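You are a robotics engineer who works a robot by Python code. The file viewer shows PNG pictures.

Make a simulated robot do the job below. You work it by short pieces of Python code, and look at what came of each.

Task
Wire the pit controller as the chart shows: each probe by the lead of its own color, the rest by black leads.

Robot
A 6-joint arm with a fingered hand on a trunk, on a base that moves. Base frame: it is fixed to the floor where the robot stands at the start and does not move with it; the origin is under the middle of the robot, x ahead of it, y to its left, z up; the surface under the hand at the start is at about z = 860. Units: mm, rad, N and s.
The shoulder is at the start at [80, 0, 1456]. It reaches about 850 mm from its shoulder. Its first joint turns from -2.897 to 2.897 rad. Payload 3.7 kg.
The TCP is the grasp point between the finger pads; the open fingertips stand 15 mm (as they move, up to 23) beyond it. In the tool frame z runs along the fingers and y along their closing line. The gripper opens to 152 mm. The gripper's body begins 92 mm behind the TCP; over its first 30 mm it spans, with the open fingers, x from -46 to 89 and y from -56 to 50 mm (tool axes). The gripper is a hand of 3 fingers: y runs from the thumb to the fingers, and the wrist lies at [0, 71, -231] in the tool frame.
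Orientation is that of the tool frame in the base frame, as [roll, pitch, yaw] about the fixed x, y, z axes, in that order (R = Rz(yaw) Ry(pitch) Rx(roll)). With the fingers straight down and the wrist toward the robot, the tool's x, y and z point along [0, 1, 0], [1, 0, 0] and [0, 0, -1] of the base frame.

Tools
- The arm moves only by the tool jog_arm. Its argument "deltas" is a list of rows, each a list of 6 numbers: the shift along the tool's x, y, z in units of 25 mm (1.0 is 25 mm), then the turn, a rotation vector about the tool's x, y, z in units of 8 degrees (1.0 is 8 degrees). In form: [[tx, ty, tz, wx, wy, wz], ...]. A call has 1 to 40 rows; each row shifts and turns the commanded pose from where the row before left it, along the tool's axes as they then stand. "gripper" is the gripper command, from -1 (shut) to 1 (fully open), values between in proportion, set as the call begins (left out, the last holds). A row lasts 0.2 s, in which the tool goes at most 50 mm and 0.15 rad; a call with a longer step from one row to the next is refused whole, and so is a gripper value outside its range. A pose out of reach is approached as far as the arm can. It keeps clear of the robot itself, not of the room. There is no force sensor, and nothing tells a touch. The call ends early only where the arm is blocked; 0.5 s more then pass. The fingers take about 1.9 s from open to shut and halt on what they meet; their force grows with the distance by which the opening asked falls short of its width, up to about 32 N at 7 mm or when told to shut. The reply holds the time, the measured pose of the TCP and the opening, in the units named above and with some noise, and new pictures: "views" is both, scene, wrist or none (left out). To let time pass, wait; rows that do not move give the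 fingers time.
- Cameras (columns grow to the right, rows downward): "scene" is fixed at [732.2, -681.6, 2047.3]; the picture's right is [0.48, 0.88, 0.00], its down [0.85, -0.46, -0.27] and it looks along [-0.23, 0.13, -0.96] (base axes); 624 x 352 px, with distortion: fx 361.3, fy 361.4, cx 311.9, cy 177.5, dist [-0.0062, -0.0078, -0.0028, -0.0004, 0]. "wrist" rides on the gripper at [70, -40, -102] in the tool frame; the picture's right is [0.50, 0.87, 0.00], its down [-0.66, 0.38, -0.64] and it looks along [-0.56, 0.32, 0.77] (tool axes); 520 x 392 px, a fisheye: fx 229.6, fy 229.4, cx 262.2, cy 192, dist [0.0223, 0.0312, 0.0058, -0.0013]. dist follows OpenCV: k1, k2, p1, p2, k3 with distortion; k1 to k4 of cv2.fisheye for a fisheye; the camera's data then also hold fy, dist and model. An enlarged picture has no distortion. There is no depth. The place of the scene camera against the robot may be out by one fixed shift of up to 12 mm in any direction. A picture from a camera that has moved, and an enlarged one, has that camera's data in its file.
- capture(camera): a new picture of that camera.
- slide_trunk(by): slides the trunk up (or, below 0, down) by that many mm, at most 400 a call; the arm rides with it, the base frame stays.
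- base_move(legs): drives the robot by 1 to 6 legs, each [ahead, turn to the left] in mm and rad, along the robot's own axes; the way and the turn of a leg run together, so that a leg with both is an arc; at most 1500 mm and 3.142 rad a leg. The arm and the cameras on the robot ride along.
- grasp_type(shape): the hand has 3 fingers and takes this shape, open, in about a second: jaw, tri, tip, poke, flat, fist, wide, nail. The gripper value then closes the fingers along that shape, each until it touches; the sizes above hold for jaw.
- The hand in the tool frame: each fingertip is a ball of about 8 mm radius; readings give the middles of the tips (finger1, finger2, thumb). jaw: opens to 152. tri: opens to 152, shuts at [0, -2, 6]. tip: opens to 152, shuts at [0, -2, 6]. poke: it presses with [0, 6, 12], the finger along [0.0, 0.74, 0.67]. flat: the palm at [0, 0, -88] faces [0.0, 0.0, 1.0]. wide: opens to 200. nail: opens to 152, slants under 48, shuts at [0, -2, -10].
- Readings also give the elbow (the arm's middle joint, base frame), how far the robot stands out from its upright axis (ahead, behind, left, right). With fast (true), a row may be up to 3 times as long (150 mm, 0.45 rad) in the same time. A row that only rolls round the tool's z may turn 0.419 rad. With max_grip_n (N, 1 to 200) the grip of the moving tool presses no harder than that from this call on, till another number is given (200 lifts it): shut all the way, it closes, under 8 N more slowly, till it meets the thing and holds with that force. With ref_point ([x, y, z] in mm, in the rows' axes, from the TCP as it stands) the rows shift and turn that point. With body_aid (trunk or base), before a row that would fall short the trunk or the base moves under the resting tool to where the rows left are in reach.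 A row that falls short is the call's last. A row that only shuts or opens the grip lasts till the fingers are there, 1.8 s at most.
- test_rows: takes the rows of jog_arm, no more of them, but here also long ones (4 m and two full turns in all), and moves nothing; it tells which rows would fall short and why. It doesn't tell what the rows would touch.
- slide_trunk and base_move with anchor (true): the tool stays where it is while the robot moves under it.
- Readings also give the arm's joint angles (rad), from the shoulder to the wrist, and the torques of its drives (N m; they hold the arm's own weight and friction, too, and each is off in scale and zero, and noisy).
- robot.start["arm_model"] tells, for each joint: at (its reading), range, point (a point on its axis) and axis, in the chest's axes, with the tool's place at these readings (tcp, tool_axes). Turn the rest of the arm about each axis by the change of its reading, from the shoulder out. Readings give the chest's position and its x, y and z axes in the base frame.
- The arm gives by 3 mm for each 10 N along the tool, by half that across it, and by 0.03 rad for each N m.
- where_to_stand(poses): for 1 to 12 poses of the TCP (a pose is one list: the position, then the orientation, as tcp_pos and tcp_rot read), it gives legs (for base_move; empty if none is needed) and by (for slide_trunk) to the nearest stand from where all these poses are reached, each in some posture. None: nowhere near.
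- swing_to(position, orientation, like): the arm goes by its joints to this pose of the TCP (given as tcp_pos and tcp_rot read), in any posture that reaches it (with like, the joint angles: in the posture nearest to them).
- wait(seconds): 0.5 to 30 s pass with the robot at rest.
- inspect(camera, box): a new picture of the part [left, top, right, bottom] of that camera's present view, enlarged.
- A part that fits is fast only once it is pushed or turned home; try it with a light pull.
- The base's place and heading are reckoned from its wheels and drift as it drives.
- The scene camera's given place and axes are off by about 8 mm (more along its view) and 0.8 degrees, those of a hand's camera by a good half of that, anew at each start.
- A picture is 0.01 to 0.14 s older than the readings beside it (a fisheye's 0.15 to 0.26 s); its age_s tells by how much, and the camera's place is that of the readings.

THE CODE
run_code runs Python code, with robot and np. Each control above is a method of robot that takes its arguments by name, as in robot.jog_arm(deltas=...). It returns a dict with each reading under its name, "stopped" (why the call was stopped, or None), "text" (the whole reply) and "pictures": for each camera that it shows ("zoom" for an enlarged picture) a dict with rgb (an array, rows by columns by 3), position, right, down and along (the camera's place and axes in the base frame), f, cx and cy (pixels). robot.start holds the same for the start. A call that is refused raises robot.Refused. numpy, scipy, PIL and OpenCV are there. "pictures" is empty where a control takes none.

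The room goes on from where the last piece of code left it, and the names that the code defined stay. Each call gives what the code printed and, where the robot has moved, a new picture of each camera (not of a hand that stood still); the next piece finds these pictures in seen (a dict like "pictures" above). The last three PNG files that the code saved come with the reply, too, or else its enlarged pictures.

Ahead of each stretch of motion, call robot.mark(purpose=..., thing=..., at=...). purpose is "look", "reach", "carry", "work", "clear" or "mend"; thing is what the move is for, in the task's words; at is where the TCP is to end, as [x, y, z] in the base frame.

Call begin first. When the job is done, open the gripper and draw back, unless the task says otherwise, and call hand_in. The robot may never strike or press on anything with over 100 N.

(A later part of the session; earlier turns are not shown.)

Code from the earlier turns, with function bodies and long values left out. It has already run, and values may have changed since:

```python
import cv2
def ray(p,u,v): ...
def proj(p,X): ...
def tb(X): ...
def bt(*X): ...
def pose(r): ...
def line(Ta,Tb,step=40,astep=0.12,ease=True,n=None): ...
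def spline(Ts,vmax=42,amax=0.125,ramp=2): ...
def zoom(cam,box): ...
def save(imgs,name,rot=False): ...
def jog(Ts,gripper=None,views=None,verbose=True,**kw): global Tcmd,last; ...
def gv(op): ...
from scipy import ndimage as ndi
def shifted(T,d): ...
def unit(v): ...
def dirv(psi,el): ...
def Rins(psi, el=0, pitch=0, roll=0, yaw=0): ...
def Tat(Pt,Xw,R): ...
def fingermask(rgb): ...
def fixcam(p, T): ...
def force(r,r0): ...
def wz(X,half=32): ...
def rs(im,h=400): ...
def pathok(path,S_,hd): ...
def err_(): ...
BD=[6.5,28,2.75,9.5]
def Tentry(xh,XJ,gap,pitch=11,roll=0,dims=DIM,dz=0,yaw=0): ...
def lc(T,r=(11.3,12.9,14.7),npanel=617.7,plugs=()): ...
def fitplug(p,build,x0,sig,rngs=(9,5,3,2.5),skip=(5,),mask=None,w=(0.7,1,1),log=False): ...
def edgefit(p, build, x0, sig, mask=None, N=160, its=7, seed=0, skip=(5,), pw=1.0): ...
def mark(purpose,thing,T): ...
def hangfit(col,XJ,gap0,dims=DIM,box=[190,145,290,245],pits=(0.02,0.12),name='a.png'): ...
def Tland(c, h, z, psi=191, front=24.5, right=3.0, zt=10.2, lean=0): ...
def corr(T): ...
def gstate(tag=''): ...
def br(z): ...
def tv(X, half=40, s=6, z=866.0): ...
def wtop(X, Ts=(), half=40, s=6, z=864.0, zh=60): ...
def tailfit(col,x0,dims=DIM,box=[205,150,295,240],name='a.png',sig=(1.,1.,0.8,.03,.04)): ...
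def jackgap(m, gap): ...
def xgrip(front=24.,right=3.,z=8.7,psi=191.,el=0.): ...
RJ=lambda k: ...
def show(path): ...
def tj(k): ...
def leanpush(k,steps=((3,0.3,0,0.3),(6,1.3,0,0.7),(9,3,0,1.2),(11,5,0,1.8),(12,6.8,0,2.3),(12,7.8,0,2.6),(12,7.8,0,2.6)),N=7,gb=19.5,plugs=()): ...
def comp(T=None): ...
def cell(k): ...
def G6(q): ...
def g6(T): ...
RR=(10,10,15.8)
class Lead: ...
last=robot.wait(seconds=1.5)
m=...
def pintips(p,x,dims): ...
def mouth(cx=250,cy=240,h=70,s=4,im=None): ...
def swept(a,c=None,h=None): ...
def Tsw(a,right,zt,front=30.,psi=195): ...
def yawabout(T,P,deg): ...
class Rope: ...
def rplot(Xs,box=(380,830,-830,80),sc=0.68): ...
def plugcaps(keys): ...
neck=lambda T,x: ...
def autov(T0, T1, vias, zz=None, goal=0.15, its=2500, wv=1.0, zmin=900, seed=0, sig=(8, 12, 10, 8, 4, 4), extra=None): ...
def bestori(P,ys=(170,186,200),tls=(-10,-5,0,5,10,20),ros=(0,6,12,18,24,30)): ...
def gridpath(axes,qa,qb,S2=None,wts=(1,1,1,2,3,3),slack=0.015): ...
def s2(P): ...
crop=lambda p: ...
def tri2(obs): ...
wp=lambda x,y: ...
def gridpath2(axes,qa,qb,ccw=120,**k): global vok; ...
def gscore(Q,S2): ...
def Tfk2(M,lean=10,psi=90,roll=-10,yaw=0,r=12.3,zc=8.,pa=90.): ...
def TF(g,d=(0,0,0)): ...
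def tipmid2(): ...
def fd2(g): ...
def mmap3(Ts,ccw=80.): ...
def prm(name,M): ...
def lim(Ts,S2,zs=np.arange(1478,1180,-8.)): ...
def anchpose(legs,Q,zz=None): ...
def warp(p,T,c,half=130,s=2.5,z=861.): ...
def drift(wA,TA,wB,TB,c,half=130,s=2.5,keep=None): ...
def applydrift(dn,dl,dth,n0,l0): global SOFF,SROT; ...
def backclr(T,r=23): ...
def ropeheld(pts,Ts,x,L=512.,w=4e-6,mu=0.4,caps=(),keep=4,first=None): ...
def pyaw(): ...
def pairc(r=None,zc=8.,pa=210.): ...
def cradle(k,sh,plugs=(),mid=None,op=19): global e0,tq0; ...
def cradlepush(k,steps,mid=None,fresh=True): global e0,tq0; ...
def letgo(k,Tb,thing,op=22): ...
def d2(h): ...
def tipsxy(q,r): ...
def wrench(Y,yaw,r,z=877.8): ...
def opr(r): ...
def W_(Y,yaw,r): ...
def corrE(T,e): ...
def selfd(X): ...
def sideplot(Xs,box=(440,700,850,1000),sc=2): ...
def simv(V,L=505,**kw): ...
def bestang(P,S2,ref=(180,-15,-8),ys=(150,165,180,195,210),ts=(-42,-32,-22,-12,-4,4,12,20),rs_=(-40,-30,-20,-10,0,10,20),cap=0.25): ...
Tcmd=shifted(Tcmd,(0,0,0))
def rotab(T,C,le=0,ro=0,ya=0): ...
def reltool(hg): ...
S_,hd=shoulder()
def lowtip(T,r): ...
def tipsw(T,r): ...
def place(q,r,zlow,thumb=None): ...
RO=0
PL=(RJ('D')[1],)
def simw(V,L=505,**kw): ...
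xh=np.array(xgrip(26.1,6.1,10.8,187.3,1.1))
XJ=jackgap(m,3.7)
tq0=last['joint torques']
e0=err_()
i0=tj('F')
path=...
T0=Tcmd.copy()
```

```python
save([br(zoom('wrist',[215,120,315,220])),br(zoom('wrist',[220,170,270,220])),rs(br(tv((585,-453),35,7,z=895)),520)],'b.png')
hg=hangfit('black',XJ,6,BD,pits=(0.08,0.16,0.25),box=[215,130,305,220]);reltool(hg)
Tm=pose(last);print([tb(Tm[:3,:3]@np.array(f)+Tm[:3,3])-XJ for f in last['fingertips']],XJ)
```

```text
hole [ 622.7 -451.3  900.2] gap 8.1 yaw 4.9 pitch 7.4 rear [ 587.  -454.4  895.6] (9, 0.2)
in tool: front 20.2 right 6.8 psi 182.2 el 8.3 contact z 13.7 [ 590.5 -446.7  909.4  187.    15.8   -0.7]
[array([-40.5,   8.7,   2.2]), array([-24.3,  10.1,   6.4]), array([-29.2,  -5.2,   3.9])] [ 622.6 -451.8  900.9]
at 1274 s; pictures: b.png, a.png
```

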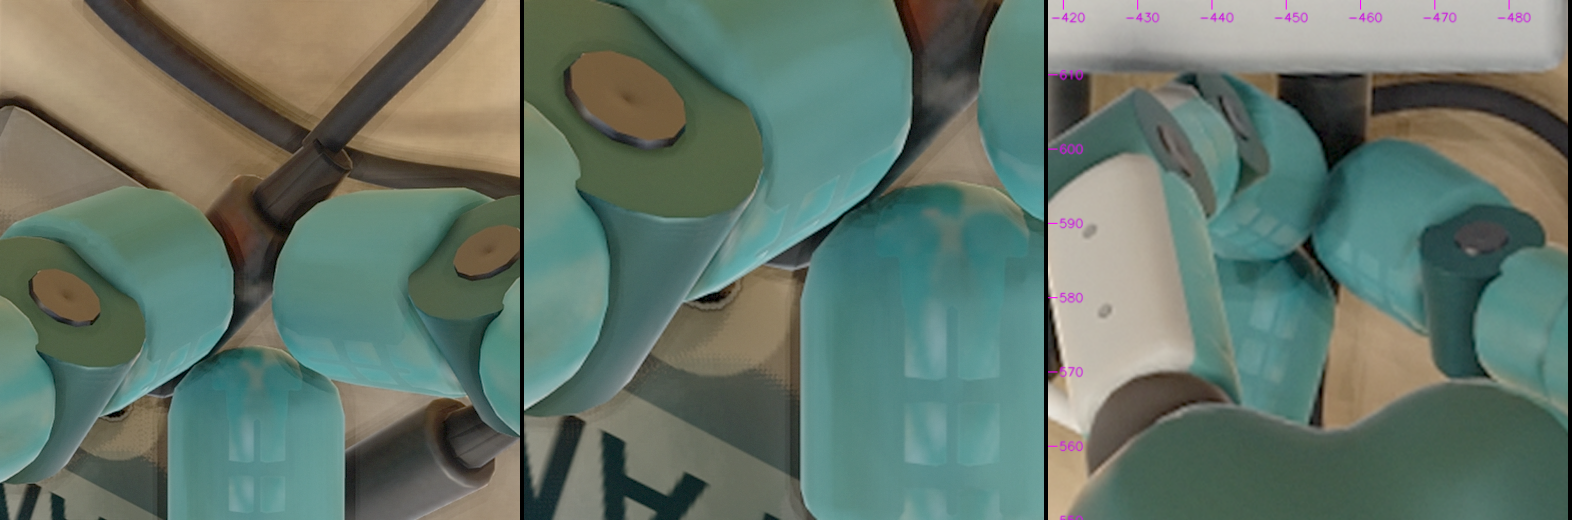

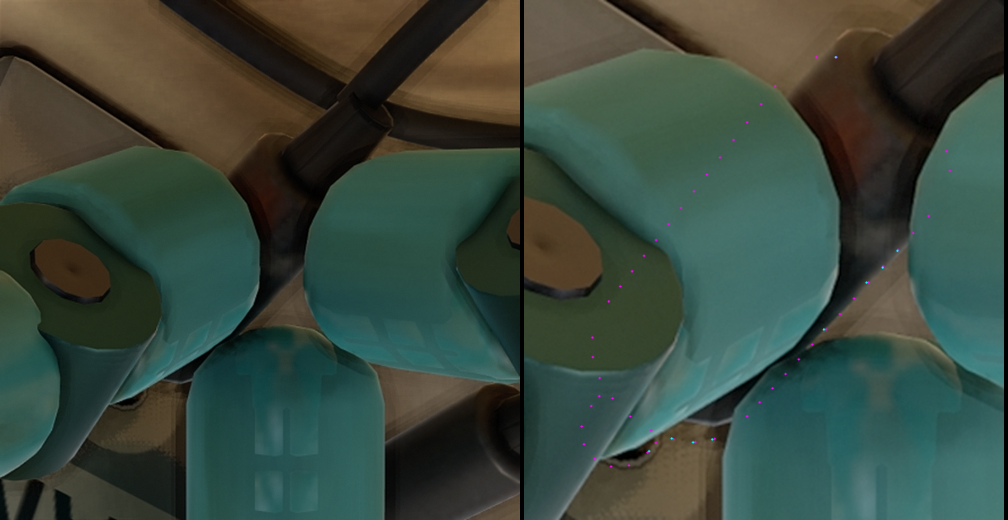

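```python
pz=zoom('wrist',[250,135,295,180]);pc=fixcam(pz,pose(last));im=br(pz).copy();o=tb(pc['position'])
def drawplug(im,pc,H,g,p,y,col):
    a=dirv(np.radians(y),np.radians(p));lt=unit(np.cross([0,0,1],a));up=np.cross(a,lt);th=np.linspace(0,2*np.pi,40)
    for s,r in((g,6.5),(g+28,6.5),(g+28,3.9),(g+38,2.8)):
        P=H-a*s+r*(np.cos(th)[:,None]*lt+np.sin(th)[:,None]*up);cv2.polylines(im,[proj(pc,bt(P)).round().astype(np.int32)],True,col,1,cv2.LINE_AA)
save([im,br(zoom('wrist',[225,180,255,210])),rs(br(tv((575,-455),22,12,z=893)),520)],'a.png');print(o)
```

```text
[ 503.  -496.5  987.5]
at 1274 s; pictures: a.png
```

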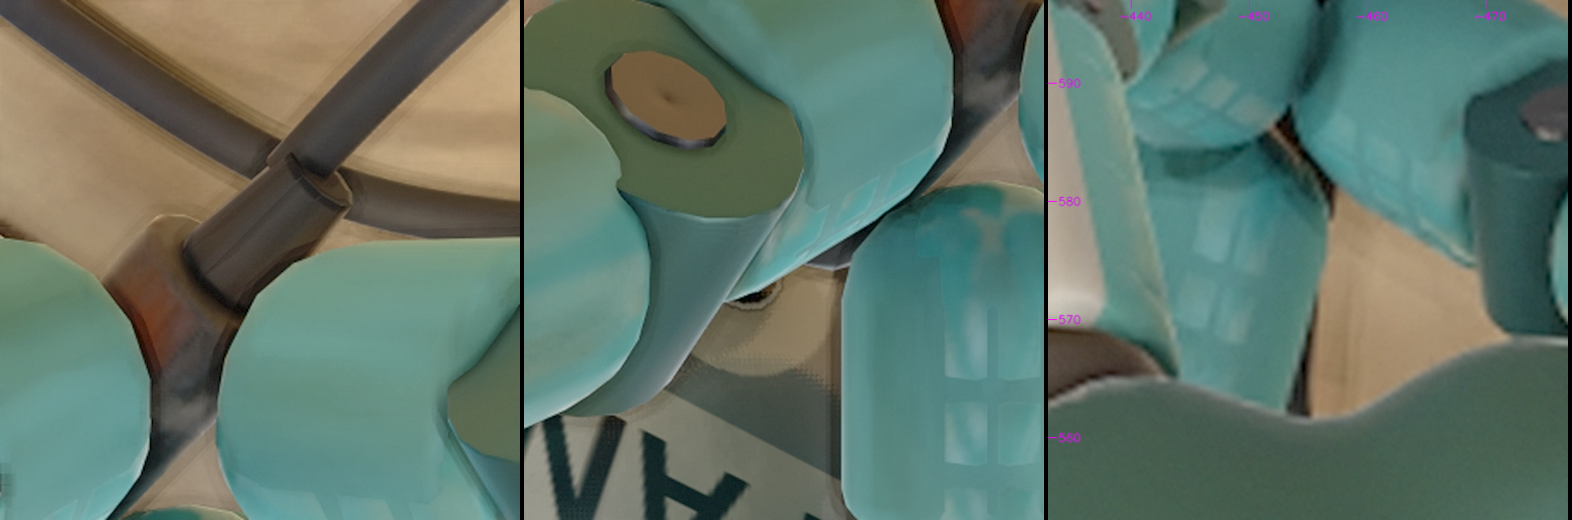

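```python
for nm,uv in(('neck end',(310,180)),('neck base',(225,262))):
    d=unit(tb(np.ravel(ray(pc,*uv))));print(nm,[(o+d*(l_-o[1])/d[1]).round(1).tolist() for l_ in(-453.3,-452.3,-451.3)])
pw=zoom('wrist',[225,135,300,210]);pcw=fixcam(pw,pose(last))
from scipy.optimize import least_squares
H=np.array([621.6,-452.5,901.6])
def res(x):
    a=dirv(np.radians(x[2]),np.radians(x[1]));Hh=H+x[3:6]
    return np.r_[(proj(pc,bt(Hh-a*(x[0]+38)))[0]-[310,180])/6,(proj(pc,bt(Hh-a*(x[0]+28)))[0]-[225,262])/12,x[2]/2.5,x[3:6]/0.8,(x[0]-6)/3]
x=least_squares(res,[6,12,0,0,0,0]).x;print(x.round(1),res(x).round(1))
im=br(pw).copy();drawplug(im,pcw,H+x[3:6],x[0],x[1],x[2],(255,0,255));save([cv2.resize(im,None,fx=1.6,fy=1.6)],'a.png')
```

```text
neck end [[575.3, -453.3, 891.3], [577.0, -452.3, 889.1], [578.6, -451.3, 886.9]]
neck base [[584.2, -453.3, 892.3], [586.1, -452.3, 890.1], [588.0, -451.3, 887.9]]
[ 8.  17.2 -0.7 -0.1  0.1 -0.2] [ 0.2 -0.6 -0.6  1.5 -0.3 -0.1  0.1 -0.2  0.7]
at 1274 s; pictures: a.png
```

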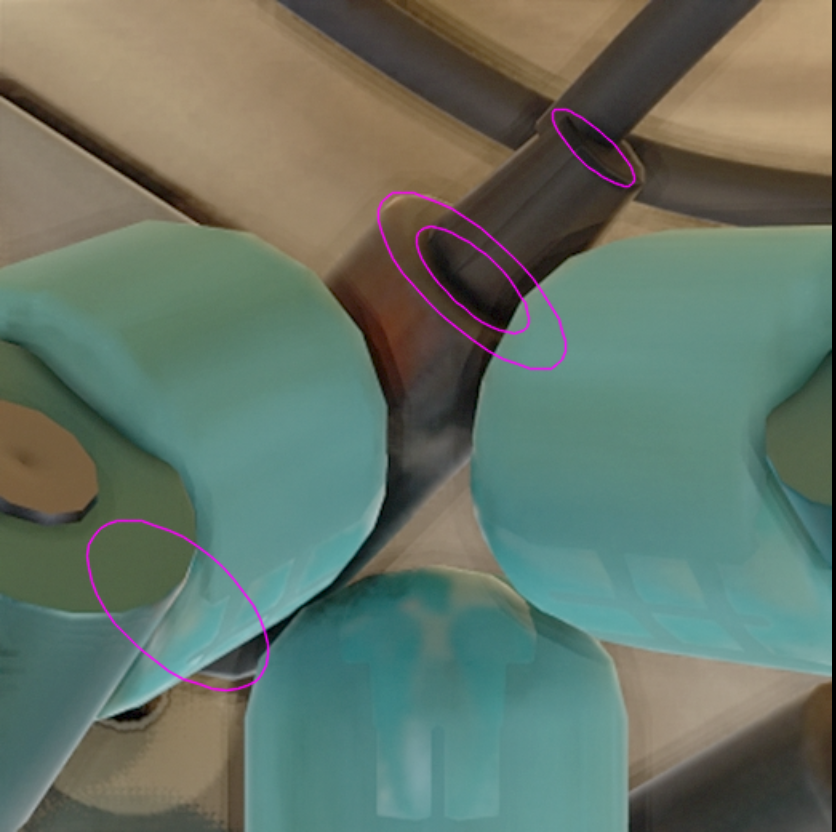

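```python
R0=np.array([586.3,-452.3,890.3]);a=dirv(np.radians(-0.5),np.radians(16.5));Cw=R0+9*a;Hh=R0+a*35
a2n=dirv(np.radians(187.5),0);ltn=np.array([-a2n[1],a2n[0],0]);e=err_();print(e,Hh)
for le in(24,28,32):
    Rg=Rins(187.5,0,le,0,0);Tg=Tat(a2n*6.6+ltn*3.8+[0,0,7.5],Cw,Rg);T2=rotab(Tg,Hh,-13);T3=shifted(T2,(6,0,0))
    m_,cc,cp,cw,q,j=pathok([Tg,T2,T3],S_,hd)
    print(le,g6(Tg),m_.round(2),cc.round(0),lc(Tg,r=[18.5]*3,npanel=XJ[0],plugs=PL).round(1),lc(T2,r=(9,10,16.5),npanel=XJ[0],plugs=PL).round(1),lc(T3,r=(9,10,16.5),npanel=XJ[0],plugs=PL).round(1),tipsw(Tg,18.5).round(0).tolist())
```

```text
[-2.9  0.   0.2] [ 619.9 -452.6  900.2]
24 [ 585.8 -448.6  897.   187.5   24.    -0. ] [0.4 0.5 0.5] [19. 47. 51.] [ 4.5 16.4  4. ] [ 1.1 29.1  9.8] [-4.2 29.1  9.8] [[573.0, -441.0, 884.0], [602.0, -437.0, 897.0], [591.0, -467.0, 892.0]]
28 [ 585.6 -448.6  896.4  187.5   28.    -0. ] [0.3 0.5 0.5] [13. 39. 42.] [ 7.7 14.9  4.2] [ 4.3 28.1  9.9] [-1.1 28.1  9.9] [[573.0, -441.0, 883.0], [601.0, -437.0, 898.0], [591.0, -467.0, 892.0]]
32 [ 585.4 -448.6  895.7  187.5   32.     0. ] [0.2 0.4 0.5] [ 7. 29. 34.] [10.8 13.4  4.3] [ 7.5 27.   9.9] [ 1.7 27.   9.9] [[574.0, -441.0, 881.0], [601.0, -437.0, 898.0], [591.0, -467.0, 892.0]]
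at 1274 s; pictures: none, as the robot has not moved
```

```python
Rg=Rins(187.5,0,27,-1.5,0);Tg=Tat(a2n*6.6+ltn*3.8+[0,0,7.8],Cw,Rg);Tgc=shifted(Tg,-np.array([-2.5,0.5,0.7]))
path=line(Tcmd,Tgc,n=3);assert show(path);mark('mend','black lead plug in the FAN jack (grip it again)',Tg)
jog(path,gripper=gv(23),verbose=False);gstate('open');i1=zoom('wrist',[205,135,305,235])
jog([Tcmd.copy()]*4,gripper=gv(7.5),max_grip_n=6,verbose=False);gstate('shut');print(force(last,tq0),err_(),g6(pose(last)))
save([br(i1),br(zoom('wrist',[205,135,305,235])),rs(br(tj('F')),520)],'b.png')
xg=tailfit('black',xgrip(25.5,5,9,187,11),BD,name='a.png',sig=(2,1.5,2.5,.05,.08))
```

```text
rows 3 margin 0.33 at 2 chart 19 probes 84 wall 290 jump 0.11 q end [1.11, -0.02, -0.0, 1.57, 0.11, -0.67, -2.67]
open open 21.5 tips [[16.9, 9.5, 7.5], [-16.9, 10.0, 6.5], [0.2, -18.4, 5.6]] d23 33.2 z 897.2 err 1.2
shut open 8.8 tips [[8.0, 4.5, 5.0], [-8.8, 5.1, 4.8], [-0.7, -11.9, 6.2]] d23 18.9 z 897.3 err 1.3
[-0.4  2.3  3.5] [-0.9  3.5  1.3] [ 587.1 -445.5  897.3  187.5   26.7   -1.3]
front 24.6 right 3.4 z 8.8 psi 191.1 el 5.9 (7, 0.08) tip [-32.8  -9.9   9.8]
at 1277 s; pictures: scene, wrist, b.png, a.png
```

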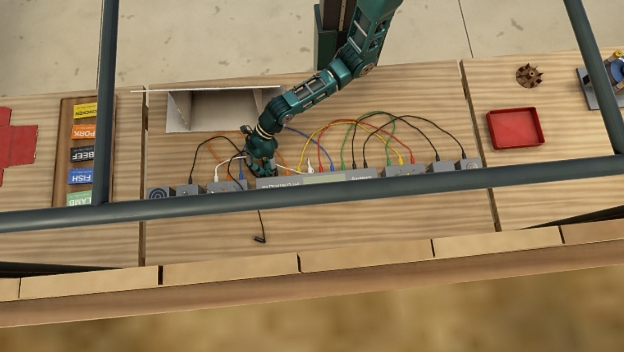

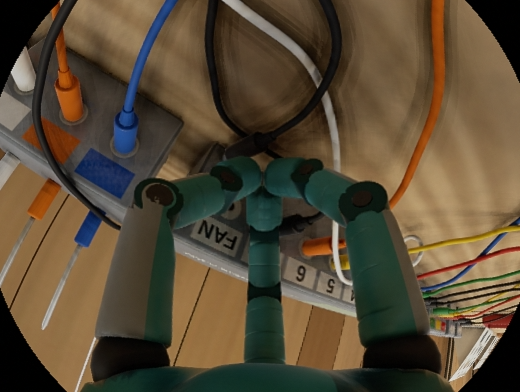

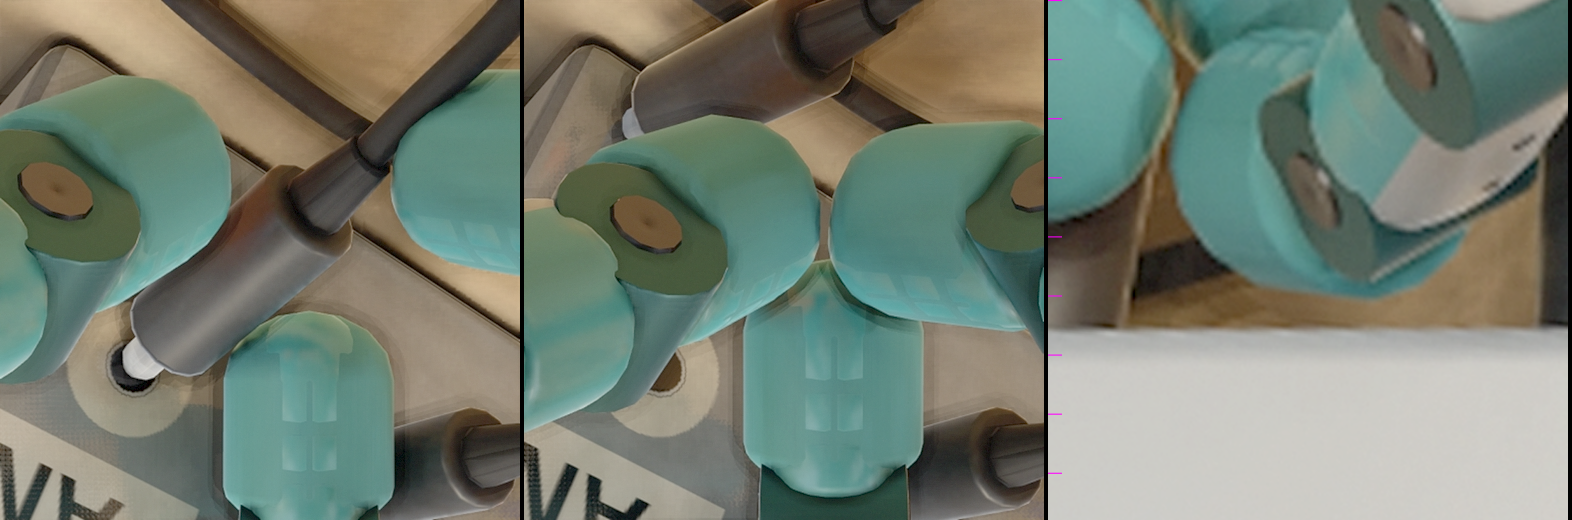

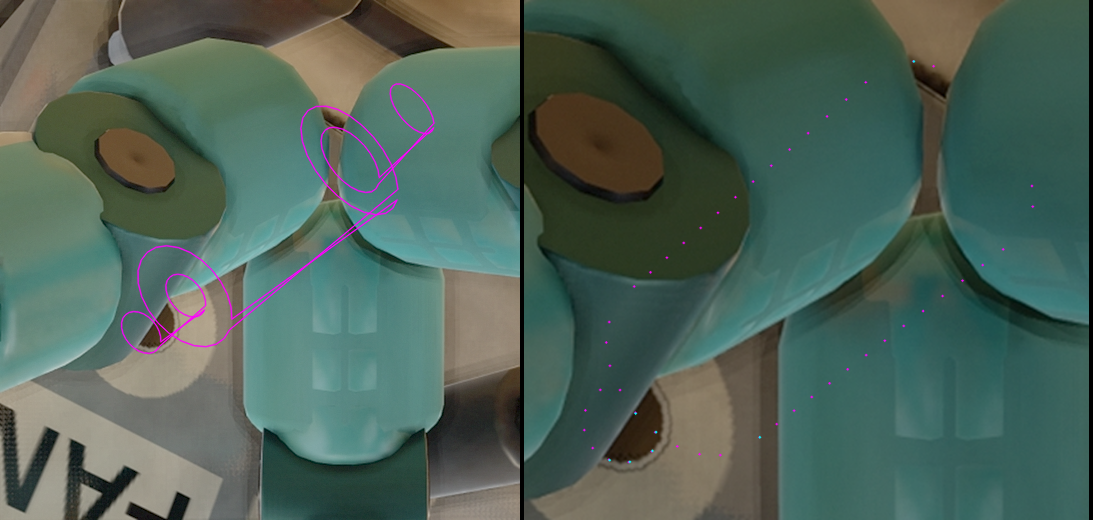

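```python
print(g6(Tcmd) if 'g6' in globals() else None)
```

```text
[ 588.  -449.   896.   187.5   27.    -1.5]
at 1277 s; pictures: none, as the robot has not moved
```

```python
im1=wtop((590,-460),half=60,s=6,zh=80)
im2=tv((590,-460),half=60,s=6)
p=robot.capture(camera='wrist')['pictures']['wrist']
save([im1,im2],'a.png')
save([rs(br(p),900)],'b.png')
print(RJ('D'),RJ('F') if True else None)
```

```text
[ 620.6 -416.5  900.3] [ 620.2 -453.6  900.3]
at 1277 s; pictures: a.png, b.png
```

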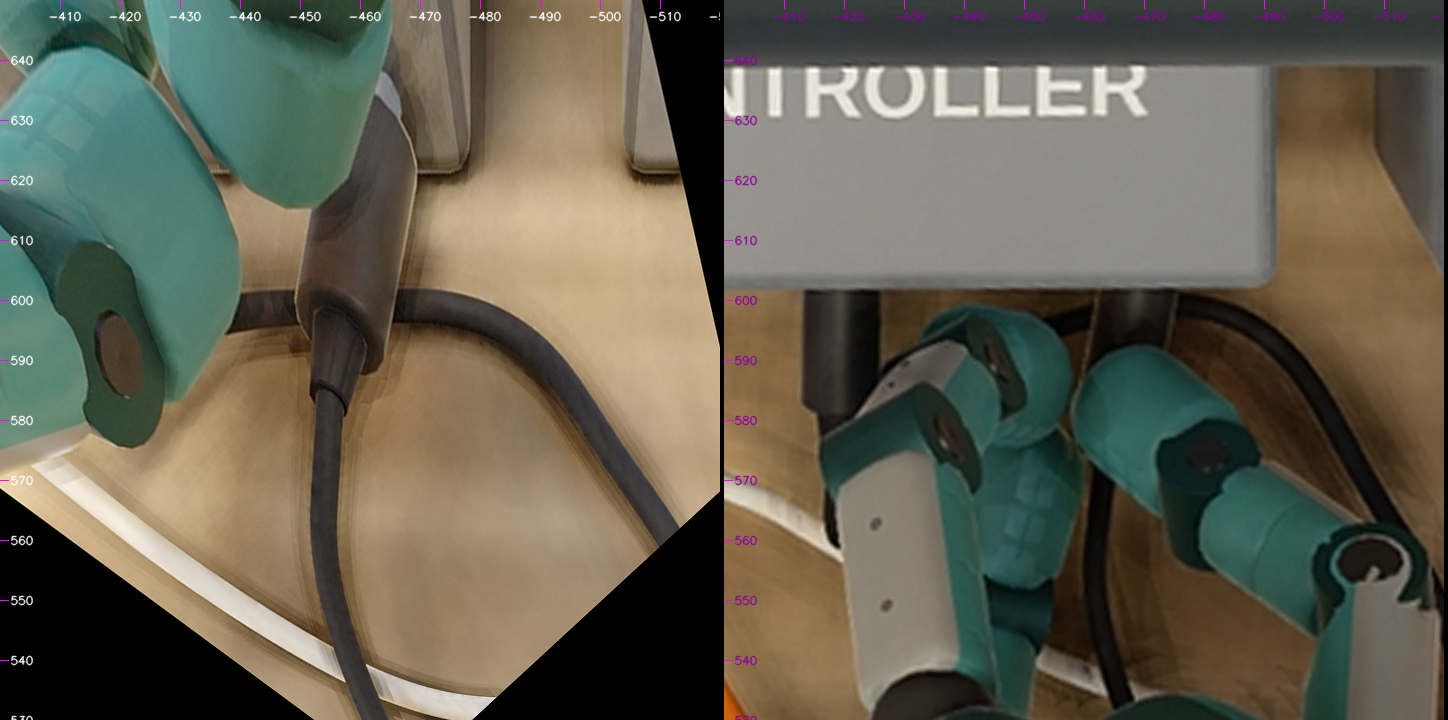

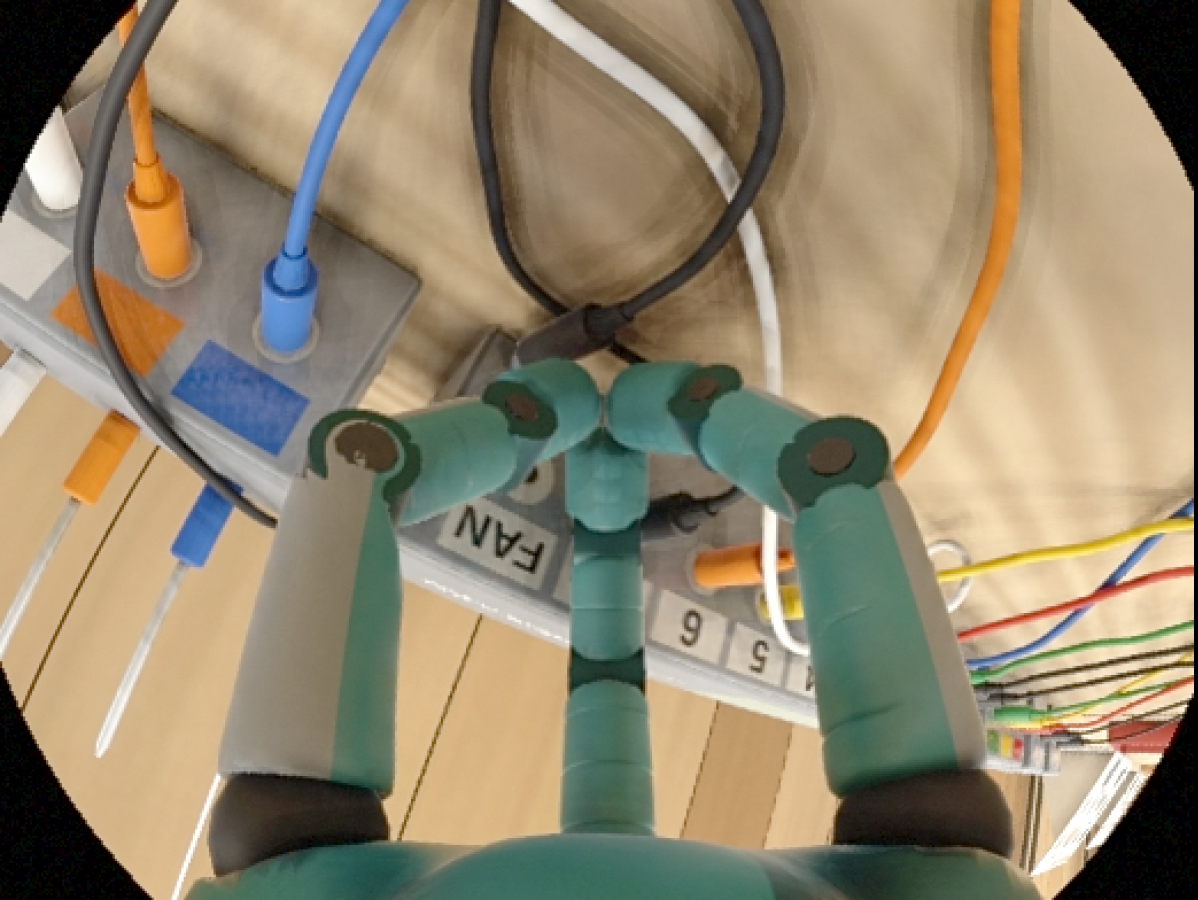

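```python
p=zoom('wrist',[200,105,300,180]);T=pose(last);pc=fixcam(p,T)
fm=ndi.binary_dilation(fingermask(p['rgb']),iterations=3)
bd=lambda x:(bt(x[0],x[1],x[2]),bt(dirv(x[3],x[4]))-bt(np.zeros(3)),BD)
save([rs(br(p),900)],'a.png')
```

```text
at 1277 s; pictures: a.png
```

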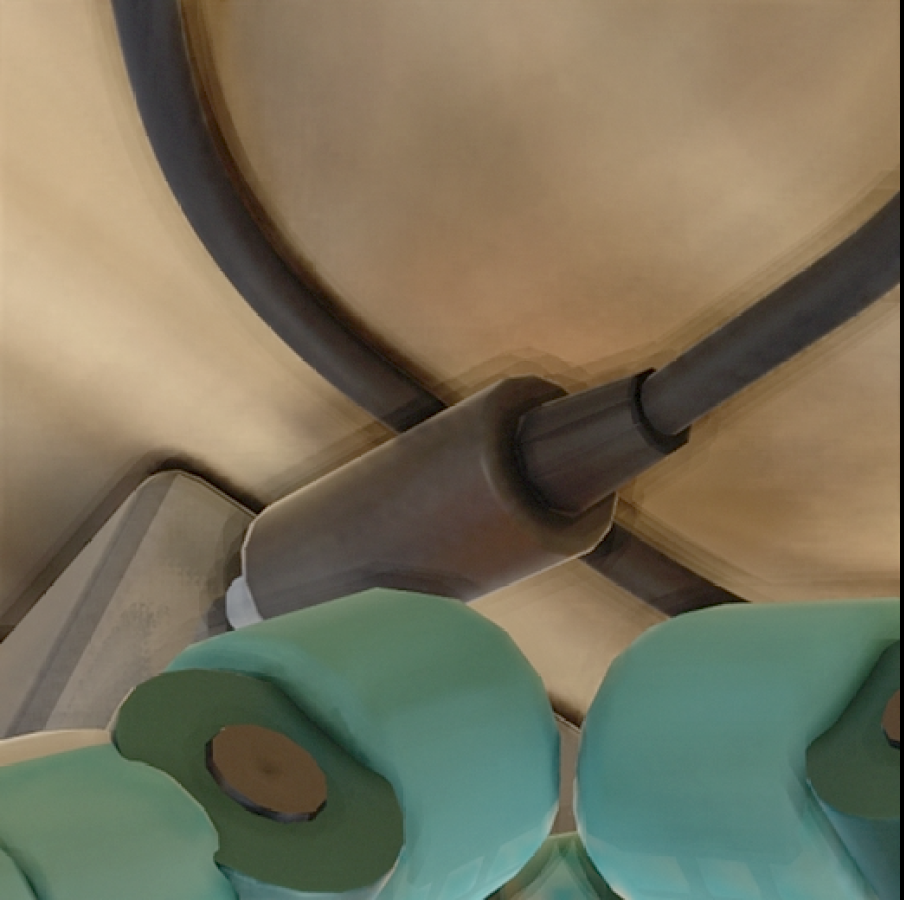

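```python
bd=lambda x:(bt(x[0],x[1],x[2]),bt(dirv(x[3],x[4])),BD)
res=[]
for x0_ in ([611,-459,880,np.radians(-8),np.radians(15)],[611,-459,876,np.radians(-8),np.radians(0)],[609,-459,884,np.radians(-8),np.radians(25)]):
    x=edgefit(pc,bd,np.array(x0_),np.array([3,3,3,.1,.15]),fm,N=200,its=8,skip=())
    x,im,st=fitplug(pc,bd,x,np.array([5,5,5,.2,.2]),rngs=(5,3,2.5),skip=(),mask=fm)
    a=dirv(x[3],x[4]);print(x[:3],np.degrees(x[3:]),st,'tip',x[:3]+9.5*a,'rear',x[:3]-28*a);res.append(rs(im,600))
save(res,'a.png')
```

```text
[ 611.3 -465.9  874.5] [-16.3  11.2] (32, 0.15) tip [ 620.2 -468.6  876.3] rear [ 584.9 -458.2  869. ]
[ 614.2 -464.9  871.6] [-11.1   1.6] (33, 0.11) tip [ 623.5 -466.7  871.8] rear [ 586.7 -459.5  870.8]
[ 609.1 -467.   878.2] [-17.2  17.1] (29, 0.69) tip [ 617.8 -469.6  881. ] rear [ 583.5 -459.1  870. ]
at 1277 s; pictures: none, as the robot has not moved
```

```python
save([rs(r_,450) for r_ in res[:2]],'a.png')
print(g6(pose(last)))
for lean in (0,5,10,15,20,25):
  for front in (26,30):
    T=Tland((598.5,-462.3),-14,871,189,front,3.5,6.5,lean)
    print(lean,front,g6(T),lc(T,r=(17,17,19)),lc(T,r=RR),lowtip(T,17))
```

```text
[ 587.1 -445.5  897.3  187.5   26.7   -1.3]
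0 26 [ 587.7 -456.   877.5  175.    -0.    -0. ] [-30.    3.3] [-26.1   3.3] 863.2
0 30 [ 583.8 -455.   877.5  175.    -0.    -0. ] [-26.9   3.3] [-22.2   3.3] 863.2
5 26 [ 587.2 -455.9  875.2  174.9    4.9   -1.2] [-26.6  -0.4] [-21.9   0.2] 859.5499524049166
5 30 [ 583.4 -454.9  874.9  174.9    4.9   -1.2] [-22.7  -0.7] [-18.1  -0.1] 859.2013294339259
10 26 [ 587.  -455.8  872.9  174.8    9.7   -2.4] [-22.3  -4. ] [-17.7  -2.8] 855.9261617552274
10 30 [ 583.2 -454.9  872.2  174.8    9.7   -2.4] [-18.4  -4.7] [-13.9  -3.5] 855.2315690445597
15 26 [ 586.9 -455.8  870.5  174.5   14.5   -3.7] [-17.9  -7.5] [-13.4  -5.9] 852.3562072858813
15 30 [ 583.2 -454.9  869.5  174.5   14.5   -3.7] [-14.2  -8.6] [-9.7 -6.9] 851.3209311054712
20 26 [ 587.1 -455.8  868.2  174.1   19.4   -5. ] [-13.6 -11. ] [-9.2 -8.8] 848.8672585059874
20 30 [ 583.4 -454.9  866.8  174.1   19.4   -5. ] [-10.  -12.4] [ -5.6 -10.2] 847.4991779326847
25 26 [ 587.4 -455.9  865.9  173.6   24.2   -6.4] [ -9.3 -14.4] [ -5.  -11.7] 845.4858684224456
25 30 [ 583.9 -455.   864.2  173.6   24.2   -6.4] [ -5.8 -16.1] [ -1.5 -13.3] 843.7953953754828
at 1277 s; pictures: a.png
```

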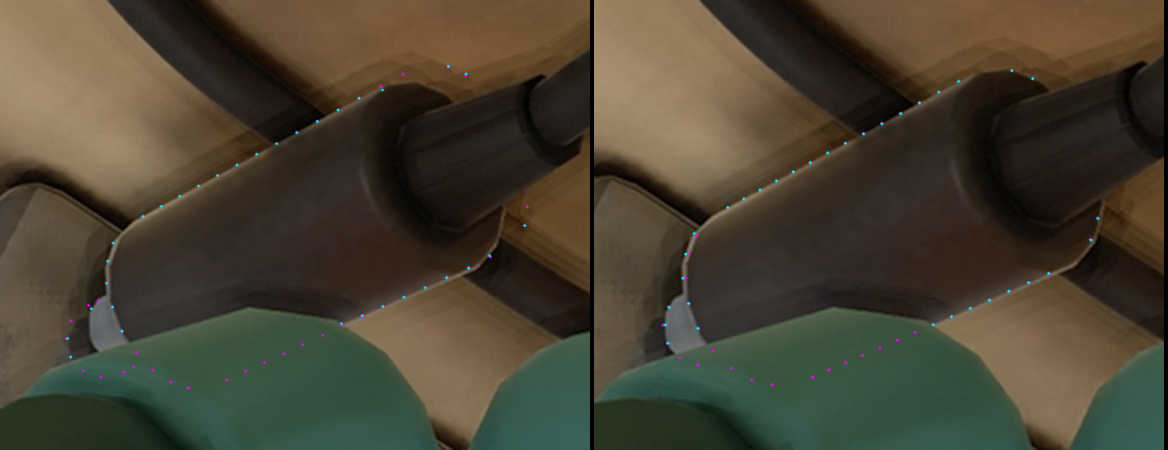

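```python
im2=tv((540,-470),half=130,s=3.5)
p=robot.capture(camera='wrist')['pictures']['wrist']
pz=zoom('wrist',[150,0,400,190])
save([im2,rs(br(pz),910)],'a.png')
print(im2.shape,pz['rgb'].shape)
print(tb(fixcam(pz,pose(last))['position']))
```

```text
(910, 910, 3) (520, 520, 3)
[ 486.9 -495.3  958.1]
at 1277 s; pictures: a.png
```

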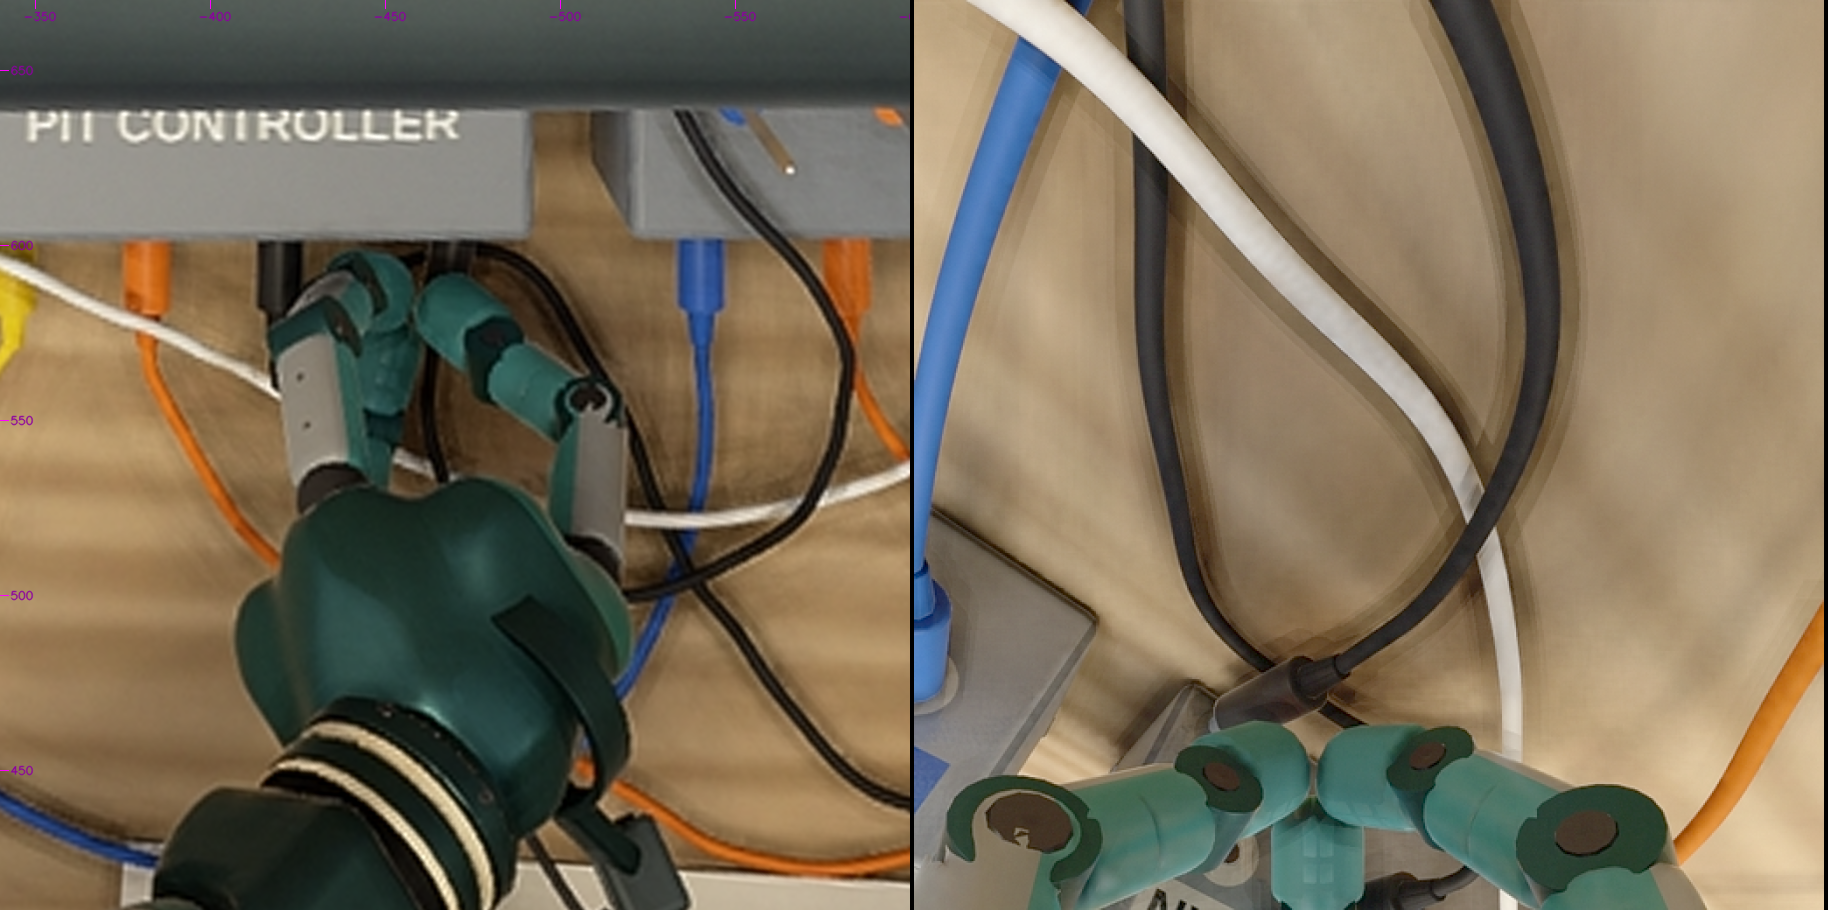

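```python
import re
hits=[]
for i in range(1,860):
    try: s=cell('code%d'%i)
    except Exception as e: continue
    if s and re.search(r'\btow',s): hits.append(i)
print(hits)
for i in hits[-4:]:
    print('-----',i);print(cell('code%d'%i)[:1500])
```

```text
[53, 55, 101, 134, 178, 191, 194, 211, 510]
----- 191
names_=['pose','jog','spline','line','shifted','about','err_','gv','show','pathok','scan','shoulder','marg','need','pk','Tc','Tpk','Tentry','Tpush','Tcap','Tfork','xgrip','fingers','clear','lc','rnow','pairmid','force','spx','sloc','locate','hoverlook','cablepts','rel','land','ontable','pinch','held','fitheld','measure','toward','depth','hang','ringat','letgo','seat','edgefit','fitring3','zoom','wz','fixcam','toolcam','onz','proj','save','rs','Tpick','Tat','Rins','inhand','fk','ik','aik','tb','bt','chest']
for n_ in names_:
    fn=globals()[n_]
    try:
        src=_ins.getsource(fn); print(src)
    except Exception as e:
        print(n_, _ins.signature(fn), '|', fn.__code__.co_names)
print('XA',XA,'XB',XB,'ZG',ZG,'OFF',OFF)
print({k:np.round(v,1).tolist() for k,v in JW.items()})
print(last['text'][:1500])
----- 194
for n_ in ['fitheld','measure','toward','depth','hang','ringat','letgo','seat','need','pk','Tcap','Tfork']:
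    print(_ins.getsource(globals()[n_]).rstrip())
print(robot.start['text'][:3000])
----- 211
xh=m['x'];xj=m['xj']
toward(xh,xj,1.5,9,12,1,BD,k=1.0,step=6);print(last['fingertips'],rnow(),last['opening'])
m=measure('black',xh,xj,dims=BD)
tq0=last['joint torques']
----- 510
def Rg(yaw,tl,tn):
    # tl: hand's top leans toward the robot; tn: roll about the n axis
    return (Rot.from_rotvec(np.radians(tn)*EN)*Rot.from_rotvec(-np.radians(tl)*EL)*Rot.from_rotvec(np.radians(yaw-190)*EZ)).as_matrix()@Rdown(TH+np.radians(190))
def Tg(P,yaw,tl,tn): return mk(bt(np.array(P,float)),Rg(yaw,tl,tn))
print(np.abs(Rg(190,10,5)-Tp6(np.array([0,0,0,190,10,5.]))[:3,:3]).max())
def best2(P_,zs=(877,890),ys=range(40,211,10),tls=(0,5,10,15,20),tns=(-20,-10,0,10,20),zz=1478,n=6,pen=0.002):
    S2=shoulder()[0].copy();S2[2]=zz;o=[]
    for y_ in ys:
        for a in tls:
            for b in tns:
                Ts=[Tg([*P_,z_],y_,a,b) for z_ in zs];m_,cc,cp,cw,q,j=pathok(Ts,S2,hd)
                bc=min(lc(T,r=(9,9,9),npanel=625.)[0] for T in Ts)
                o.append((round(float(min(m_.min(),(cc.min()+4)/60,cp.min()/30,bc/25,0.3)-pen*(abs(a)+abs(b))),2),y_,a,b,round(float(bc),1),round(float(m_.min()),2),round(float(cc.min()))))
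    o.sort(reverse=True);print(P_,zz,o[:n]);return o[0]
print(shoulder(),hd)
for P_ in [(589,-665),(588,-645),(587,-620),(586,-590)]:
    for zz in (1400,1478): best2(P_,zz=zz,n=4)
at 1277 s; pictures: none, as the robot has not moved
```

```python
hits=[]
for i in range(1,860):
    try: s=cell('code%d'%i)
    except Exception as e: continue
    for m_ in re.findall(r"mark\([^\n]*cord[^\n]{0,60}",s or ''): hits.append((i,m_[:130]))
for h_ in hits: print(h_)
```

```text
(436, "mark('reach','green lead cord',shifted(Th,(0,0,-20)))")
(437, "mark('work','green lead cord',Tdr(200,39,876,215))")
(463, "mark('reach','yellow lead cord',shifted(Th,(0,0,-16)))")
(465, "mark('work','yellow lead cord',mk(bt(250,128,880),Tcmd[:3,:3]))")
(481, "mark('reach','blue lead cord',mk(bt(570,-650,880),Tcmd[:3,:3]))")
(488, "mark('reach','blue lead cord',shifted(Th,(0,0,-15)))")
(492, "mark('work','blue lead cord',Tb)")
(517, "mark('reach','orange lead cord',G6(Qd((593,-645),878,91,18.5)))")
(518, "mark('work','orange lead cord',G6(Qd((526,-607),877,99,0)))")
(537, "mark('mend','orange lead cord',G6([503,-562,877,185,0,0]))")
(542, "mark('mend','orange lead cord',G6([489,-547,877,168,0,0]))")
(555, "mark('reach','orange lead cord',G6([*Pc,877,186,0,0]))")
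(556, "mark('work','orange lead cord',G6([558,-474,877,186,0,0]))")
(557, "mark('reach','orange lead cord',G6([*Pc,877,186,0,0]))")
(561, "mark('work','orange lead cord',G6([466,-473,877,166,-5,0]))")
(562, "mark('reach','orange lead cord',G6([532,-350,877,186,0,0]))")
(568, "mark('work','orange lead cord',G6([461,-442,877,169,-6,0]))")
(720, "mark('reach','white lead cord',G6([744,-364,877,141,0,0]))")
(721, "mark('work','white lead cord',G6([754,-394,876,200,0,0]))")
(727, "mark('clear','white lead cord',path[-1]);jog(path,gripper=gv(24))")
at 1277 s; pictures: none, as the robot has not moved
```

```python
def atC(C,yaw,lean,roll=0):
    T=G6([0,0,0,yaw,lean,roll]);T[:3,3]=bt(np.array(C,float))-T[:3,2]*6.3;return T
Tg_=atC((576.5,-454.3,874.3),183,19,0)
print(g6(Tg_),lc(Tg_,r=(17.5,)*3,plugs=PL),tipsw(Tg_,17.5),lowtip(Tg_,17.5))
Th=atC((578,-453.5,885),184,21,0)
path=spline([Tcmd,corr(Th)],vmax=5,amax=0.06,ramp=1)
print([lc(T,r=(17.5,)*3,plugs=PL).tolist() for T in path]);assert show(path);show([Tg_])
save([wtop((575,-455),[(Tg_,17.5)],half=40,s=8,z=871.5,zh=70)],'a.png')
```

```text
[ 574.4 -454.3  880.3  183.    19.     0. ] [1.9 1.3 3.5] [[ 561.8 -446.4  869.2]
 [ 590.4 -444.8  879.1]
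 [ 577.4 -471.8  874.6]] 861.2235413804373
[[0.6999999999999997, 14.4, 5.1], [1.8999999999999995, 13.1, 5.9], [2.8, 11.9, 7.0], [3.8, 10.7, 8.4], [4.1, 10.1, 9.2]]
rows 5 margin 0.35 at 0 chart 19 probes 89 wall 301 jump 0.04 q end [1.09, 0.03, 0.0, 1.55, -0.05, -0.78, -2.55]
rows 1 margin 0.46 at 0 chart 29 probes 91 wall 306 jump 0.00 q end [1.06, 0.04, 0.0, 1.52, -0.12, -0.79, -2.49]
at 1277 s; pictures: a.png
```

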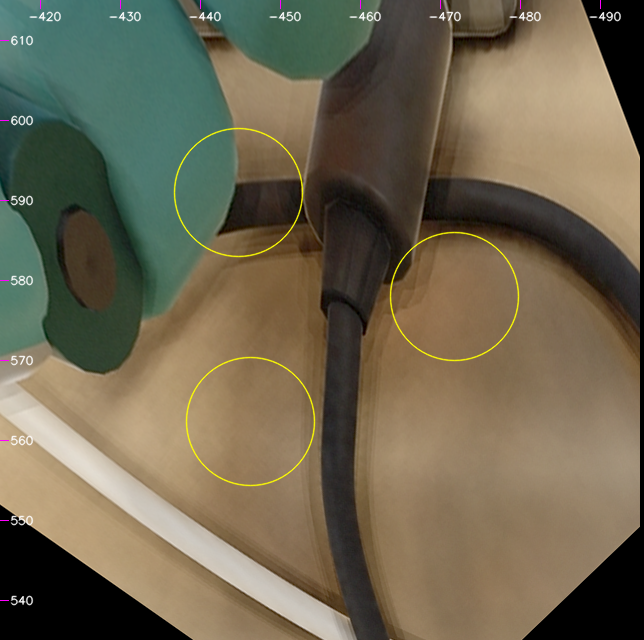

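```python
Tg_=atC((575.5,-454.3,874.4),184,20,0)
mark('mend','black FAN lead plug',Tg_)
Th=atC((576,-454,884),184.5,21,0)
path=spline([Tcmd,corr(Th)],vmax=6,amax=0.06,ramp=1);assert show(path)
jog(path,gripper=gv(18.5),max_grip_n=6);gstate();print(force(last,tq0))
def fit5(x0_,half=45,sig=(2,2,1.5,.08,.08)):
    p=wz([x0_[0]-14*np.cos(x0_[3]),x0_[1]-14*np.sin(x0_[3]),x0_[2]],half);pc=fixcam(p,pose(last));fm=ndi.binary_dilation(fingermask(p['rgb']),iterations=3)
    bd=lambda x:(bt(x[0],x[1],x[2]),bt(dirv(x[3],x[4])),BD)
    x=edgefit(pc,bd,np.array(x0_),np.array(sig),fm,N=200,its=8,skip=())
    x,im,st=fitplug(pc,bd,x,np.array(sig)*2.5,rngs=(3,2.5),skip=(),mask=fm)
    a=dirv(x[3],x[4]);print('front',x[:3],'h,el',np.degrees(x[3:]),st,'tip',x[:3]+9.5*a,'rear',x[:3]-28*a);return x,im
x5,im=fit5([613,-464.8,872,np.radians(-11),0.02])
save([rs(im,560),wtop((575,-455),[(Tg_,17.5)],half=40,s=7,z=871.5,zh=70)],'a.png')
```

```text
rows 4 margin 0.35 at 0 chart 18 probes 91 wall 301 jump 0.05 q end [1.1, 0.03, 0.0, 1.54, -0.03, -0.77, -2.57]
stopped None | tcp(t) [ 572.5 -456.1  889.1] err(t) [-2.1  1.4  0.5] roterr deg [-0.   0.1  0.1] open 17.2 t 1278.5
 open 17.2 tips [[15.2, 9.0, 5.5], [-15.6, 9.4, 6.2], [0.4, -17.2, 6.4]] d23 31.0 z 889.1 err 0.5
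[ 2.3 -0.8 -1.8]
front [ 613.1 -465.6  870. ] h,el [-10.2   0.6] (13, 0.14) tip [ 622.4 -467.3  870.1] rear [ 585.5 -460.7  869.7]
at 1278 s; pictures: scene, wrist, a.png
```

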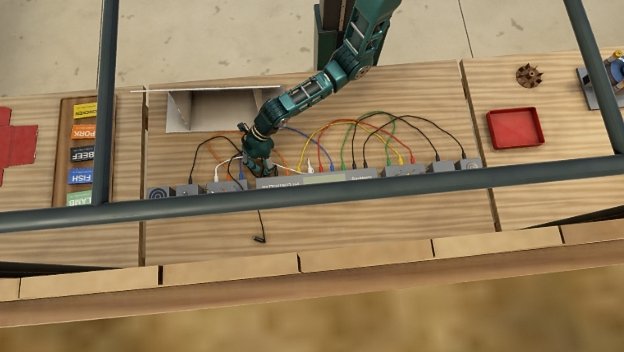

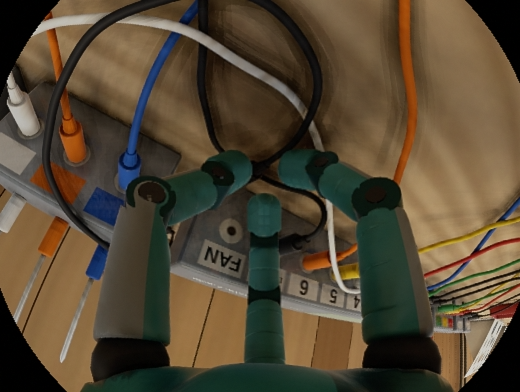

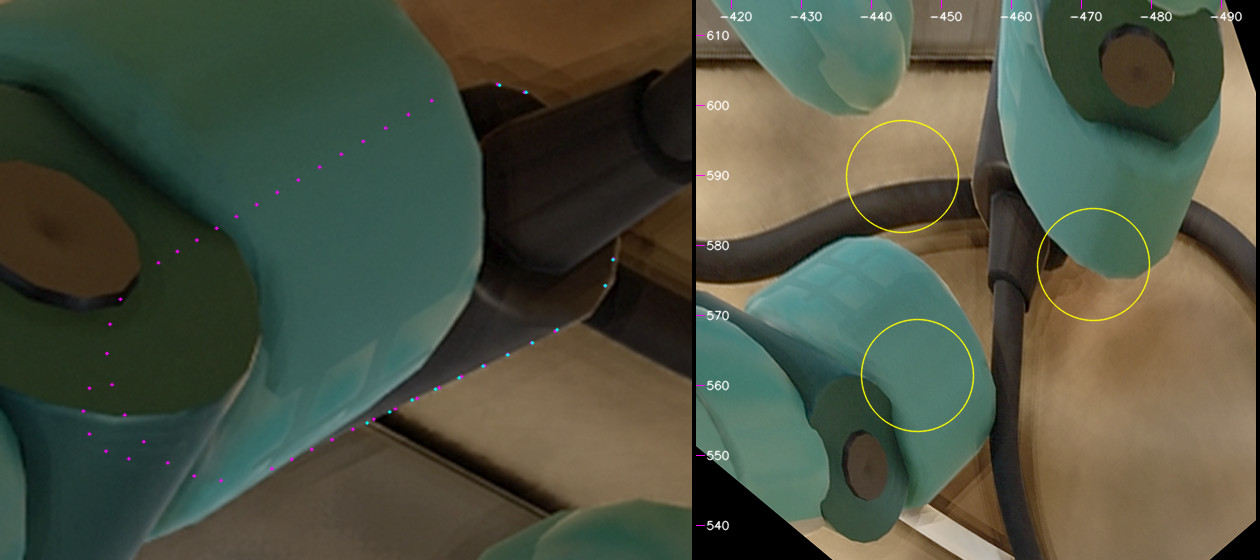

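```python
Tg_=atC((576,-455.2,874.6),184,20,0)
Tl=corr(Tg_);path=[shifted(Tl,(0,0,4.5)),shifted(Tl,(0,0,1)),Tl];assert show(path);print(lc(Tg_,r=(17.5,)*3,plugs=PL))
jog(path);print(force(last,tq0))
i1=zoom('wrist',[205,140,305,240])['rgb']
Tq=shifted(Tcmd,(0,0,-1.8));jog([shifted(Tcmd,(0,0,-.6)),shifted(Tcmd,(0,0,-1.4)),Tq,Tq.copy(),Tq.copy()],gripper=-1,max_grip_n=4);gstate('shut');print(force(last,tq0))
save([br(i1),br(zoom('wrist',[205,140,305,240]))],'a.png')
```

```text
rows 3 margin 0.46 at 0 chart 25 probes 89 wall 306 jump 0.02 q end [1.08, 0.04, 0.0, 1.51, -0.08, -0.76, -2.52]
[4.  1.3 4.1]
stopped None | tcp(t) [ 573.8 -454.8  880.1] err(t) [-2.1  1.9  0.1] roterr deg [0.1 0.2 0.1] open 17.4 t 1279.2
[ 1.8 -0.2 -1.5]
stopped None | tcp(t) [ 572.6 -455.5  880.9] err(t) [-3.3  1.1  2.7] roterr deg [0.1 0.  0.1] open 0.3 t 1281.2
shut open 0.3 tips [[5.1, 3.0, 7.4], [-8.2, 4.8, 5.9], [-0.5, -8.7, 6.0]] d23 15.5 z 880.9 err 2.7
[ 1.4  0.8 -0.4]
at 1281 s; pictures: scene, wrist, a.png
```

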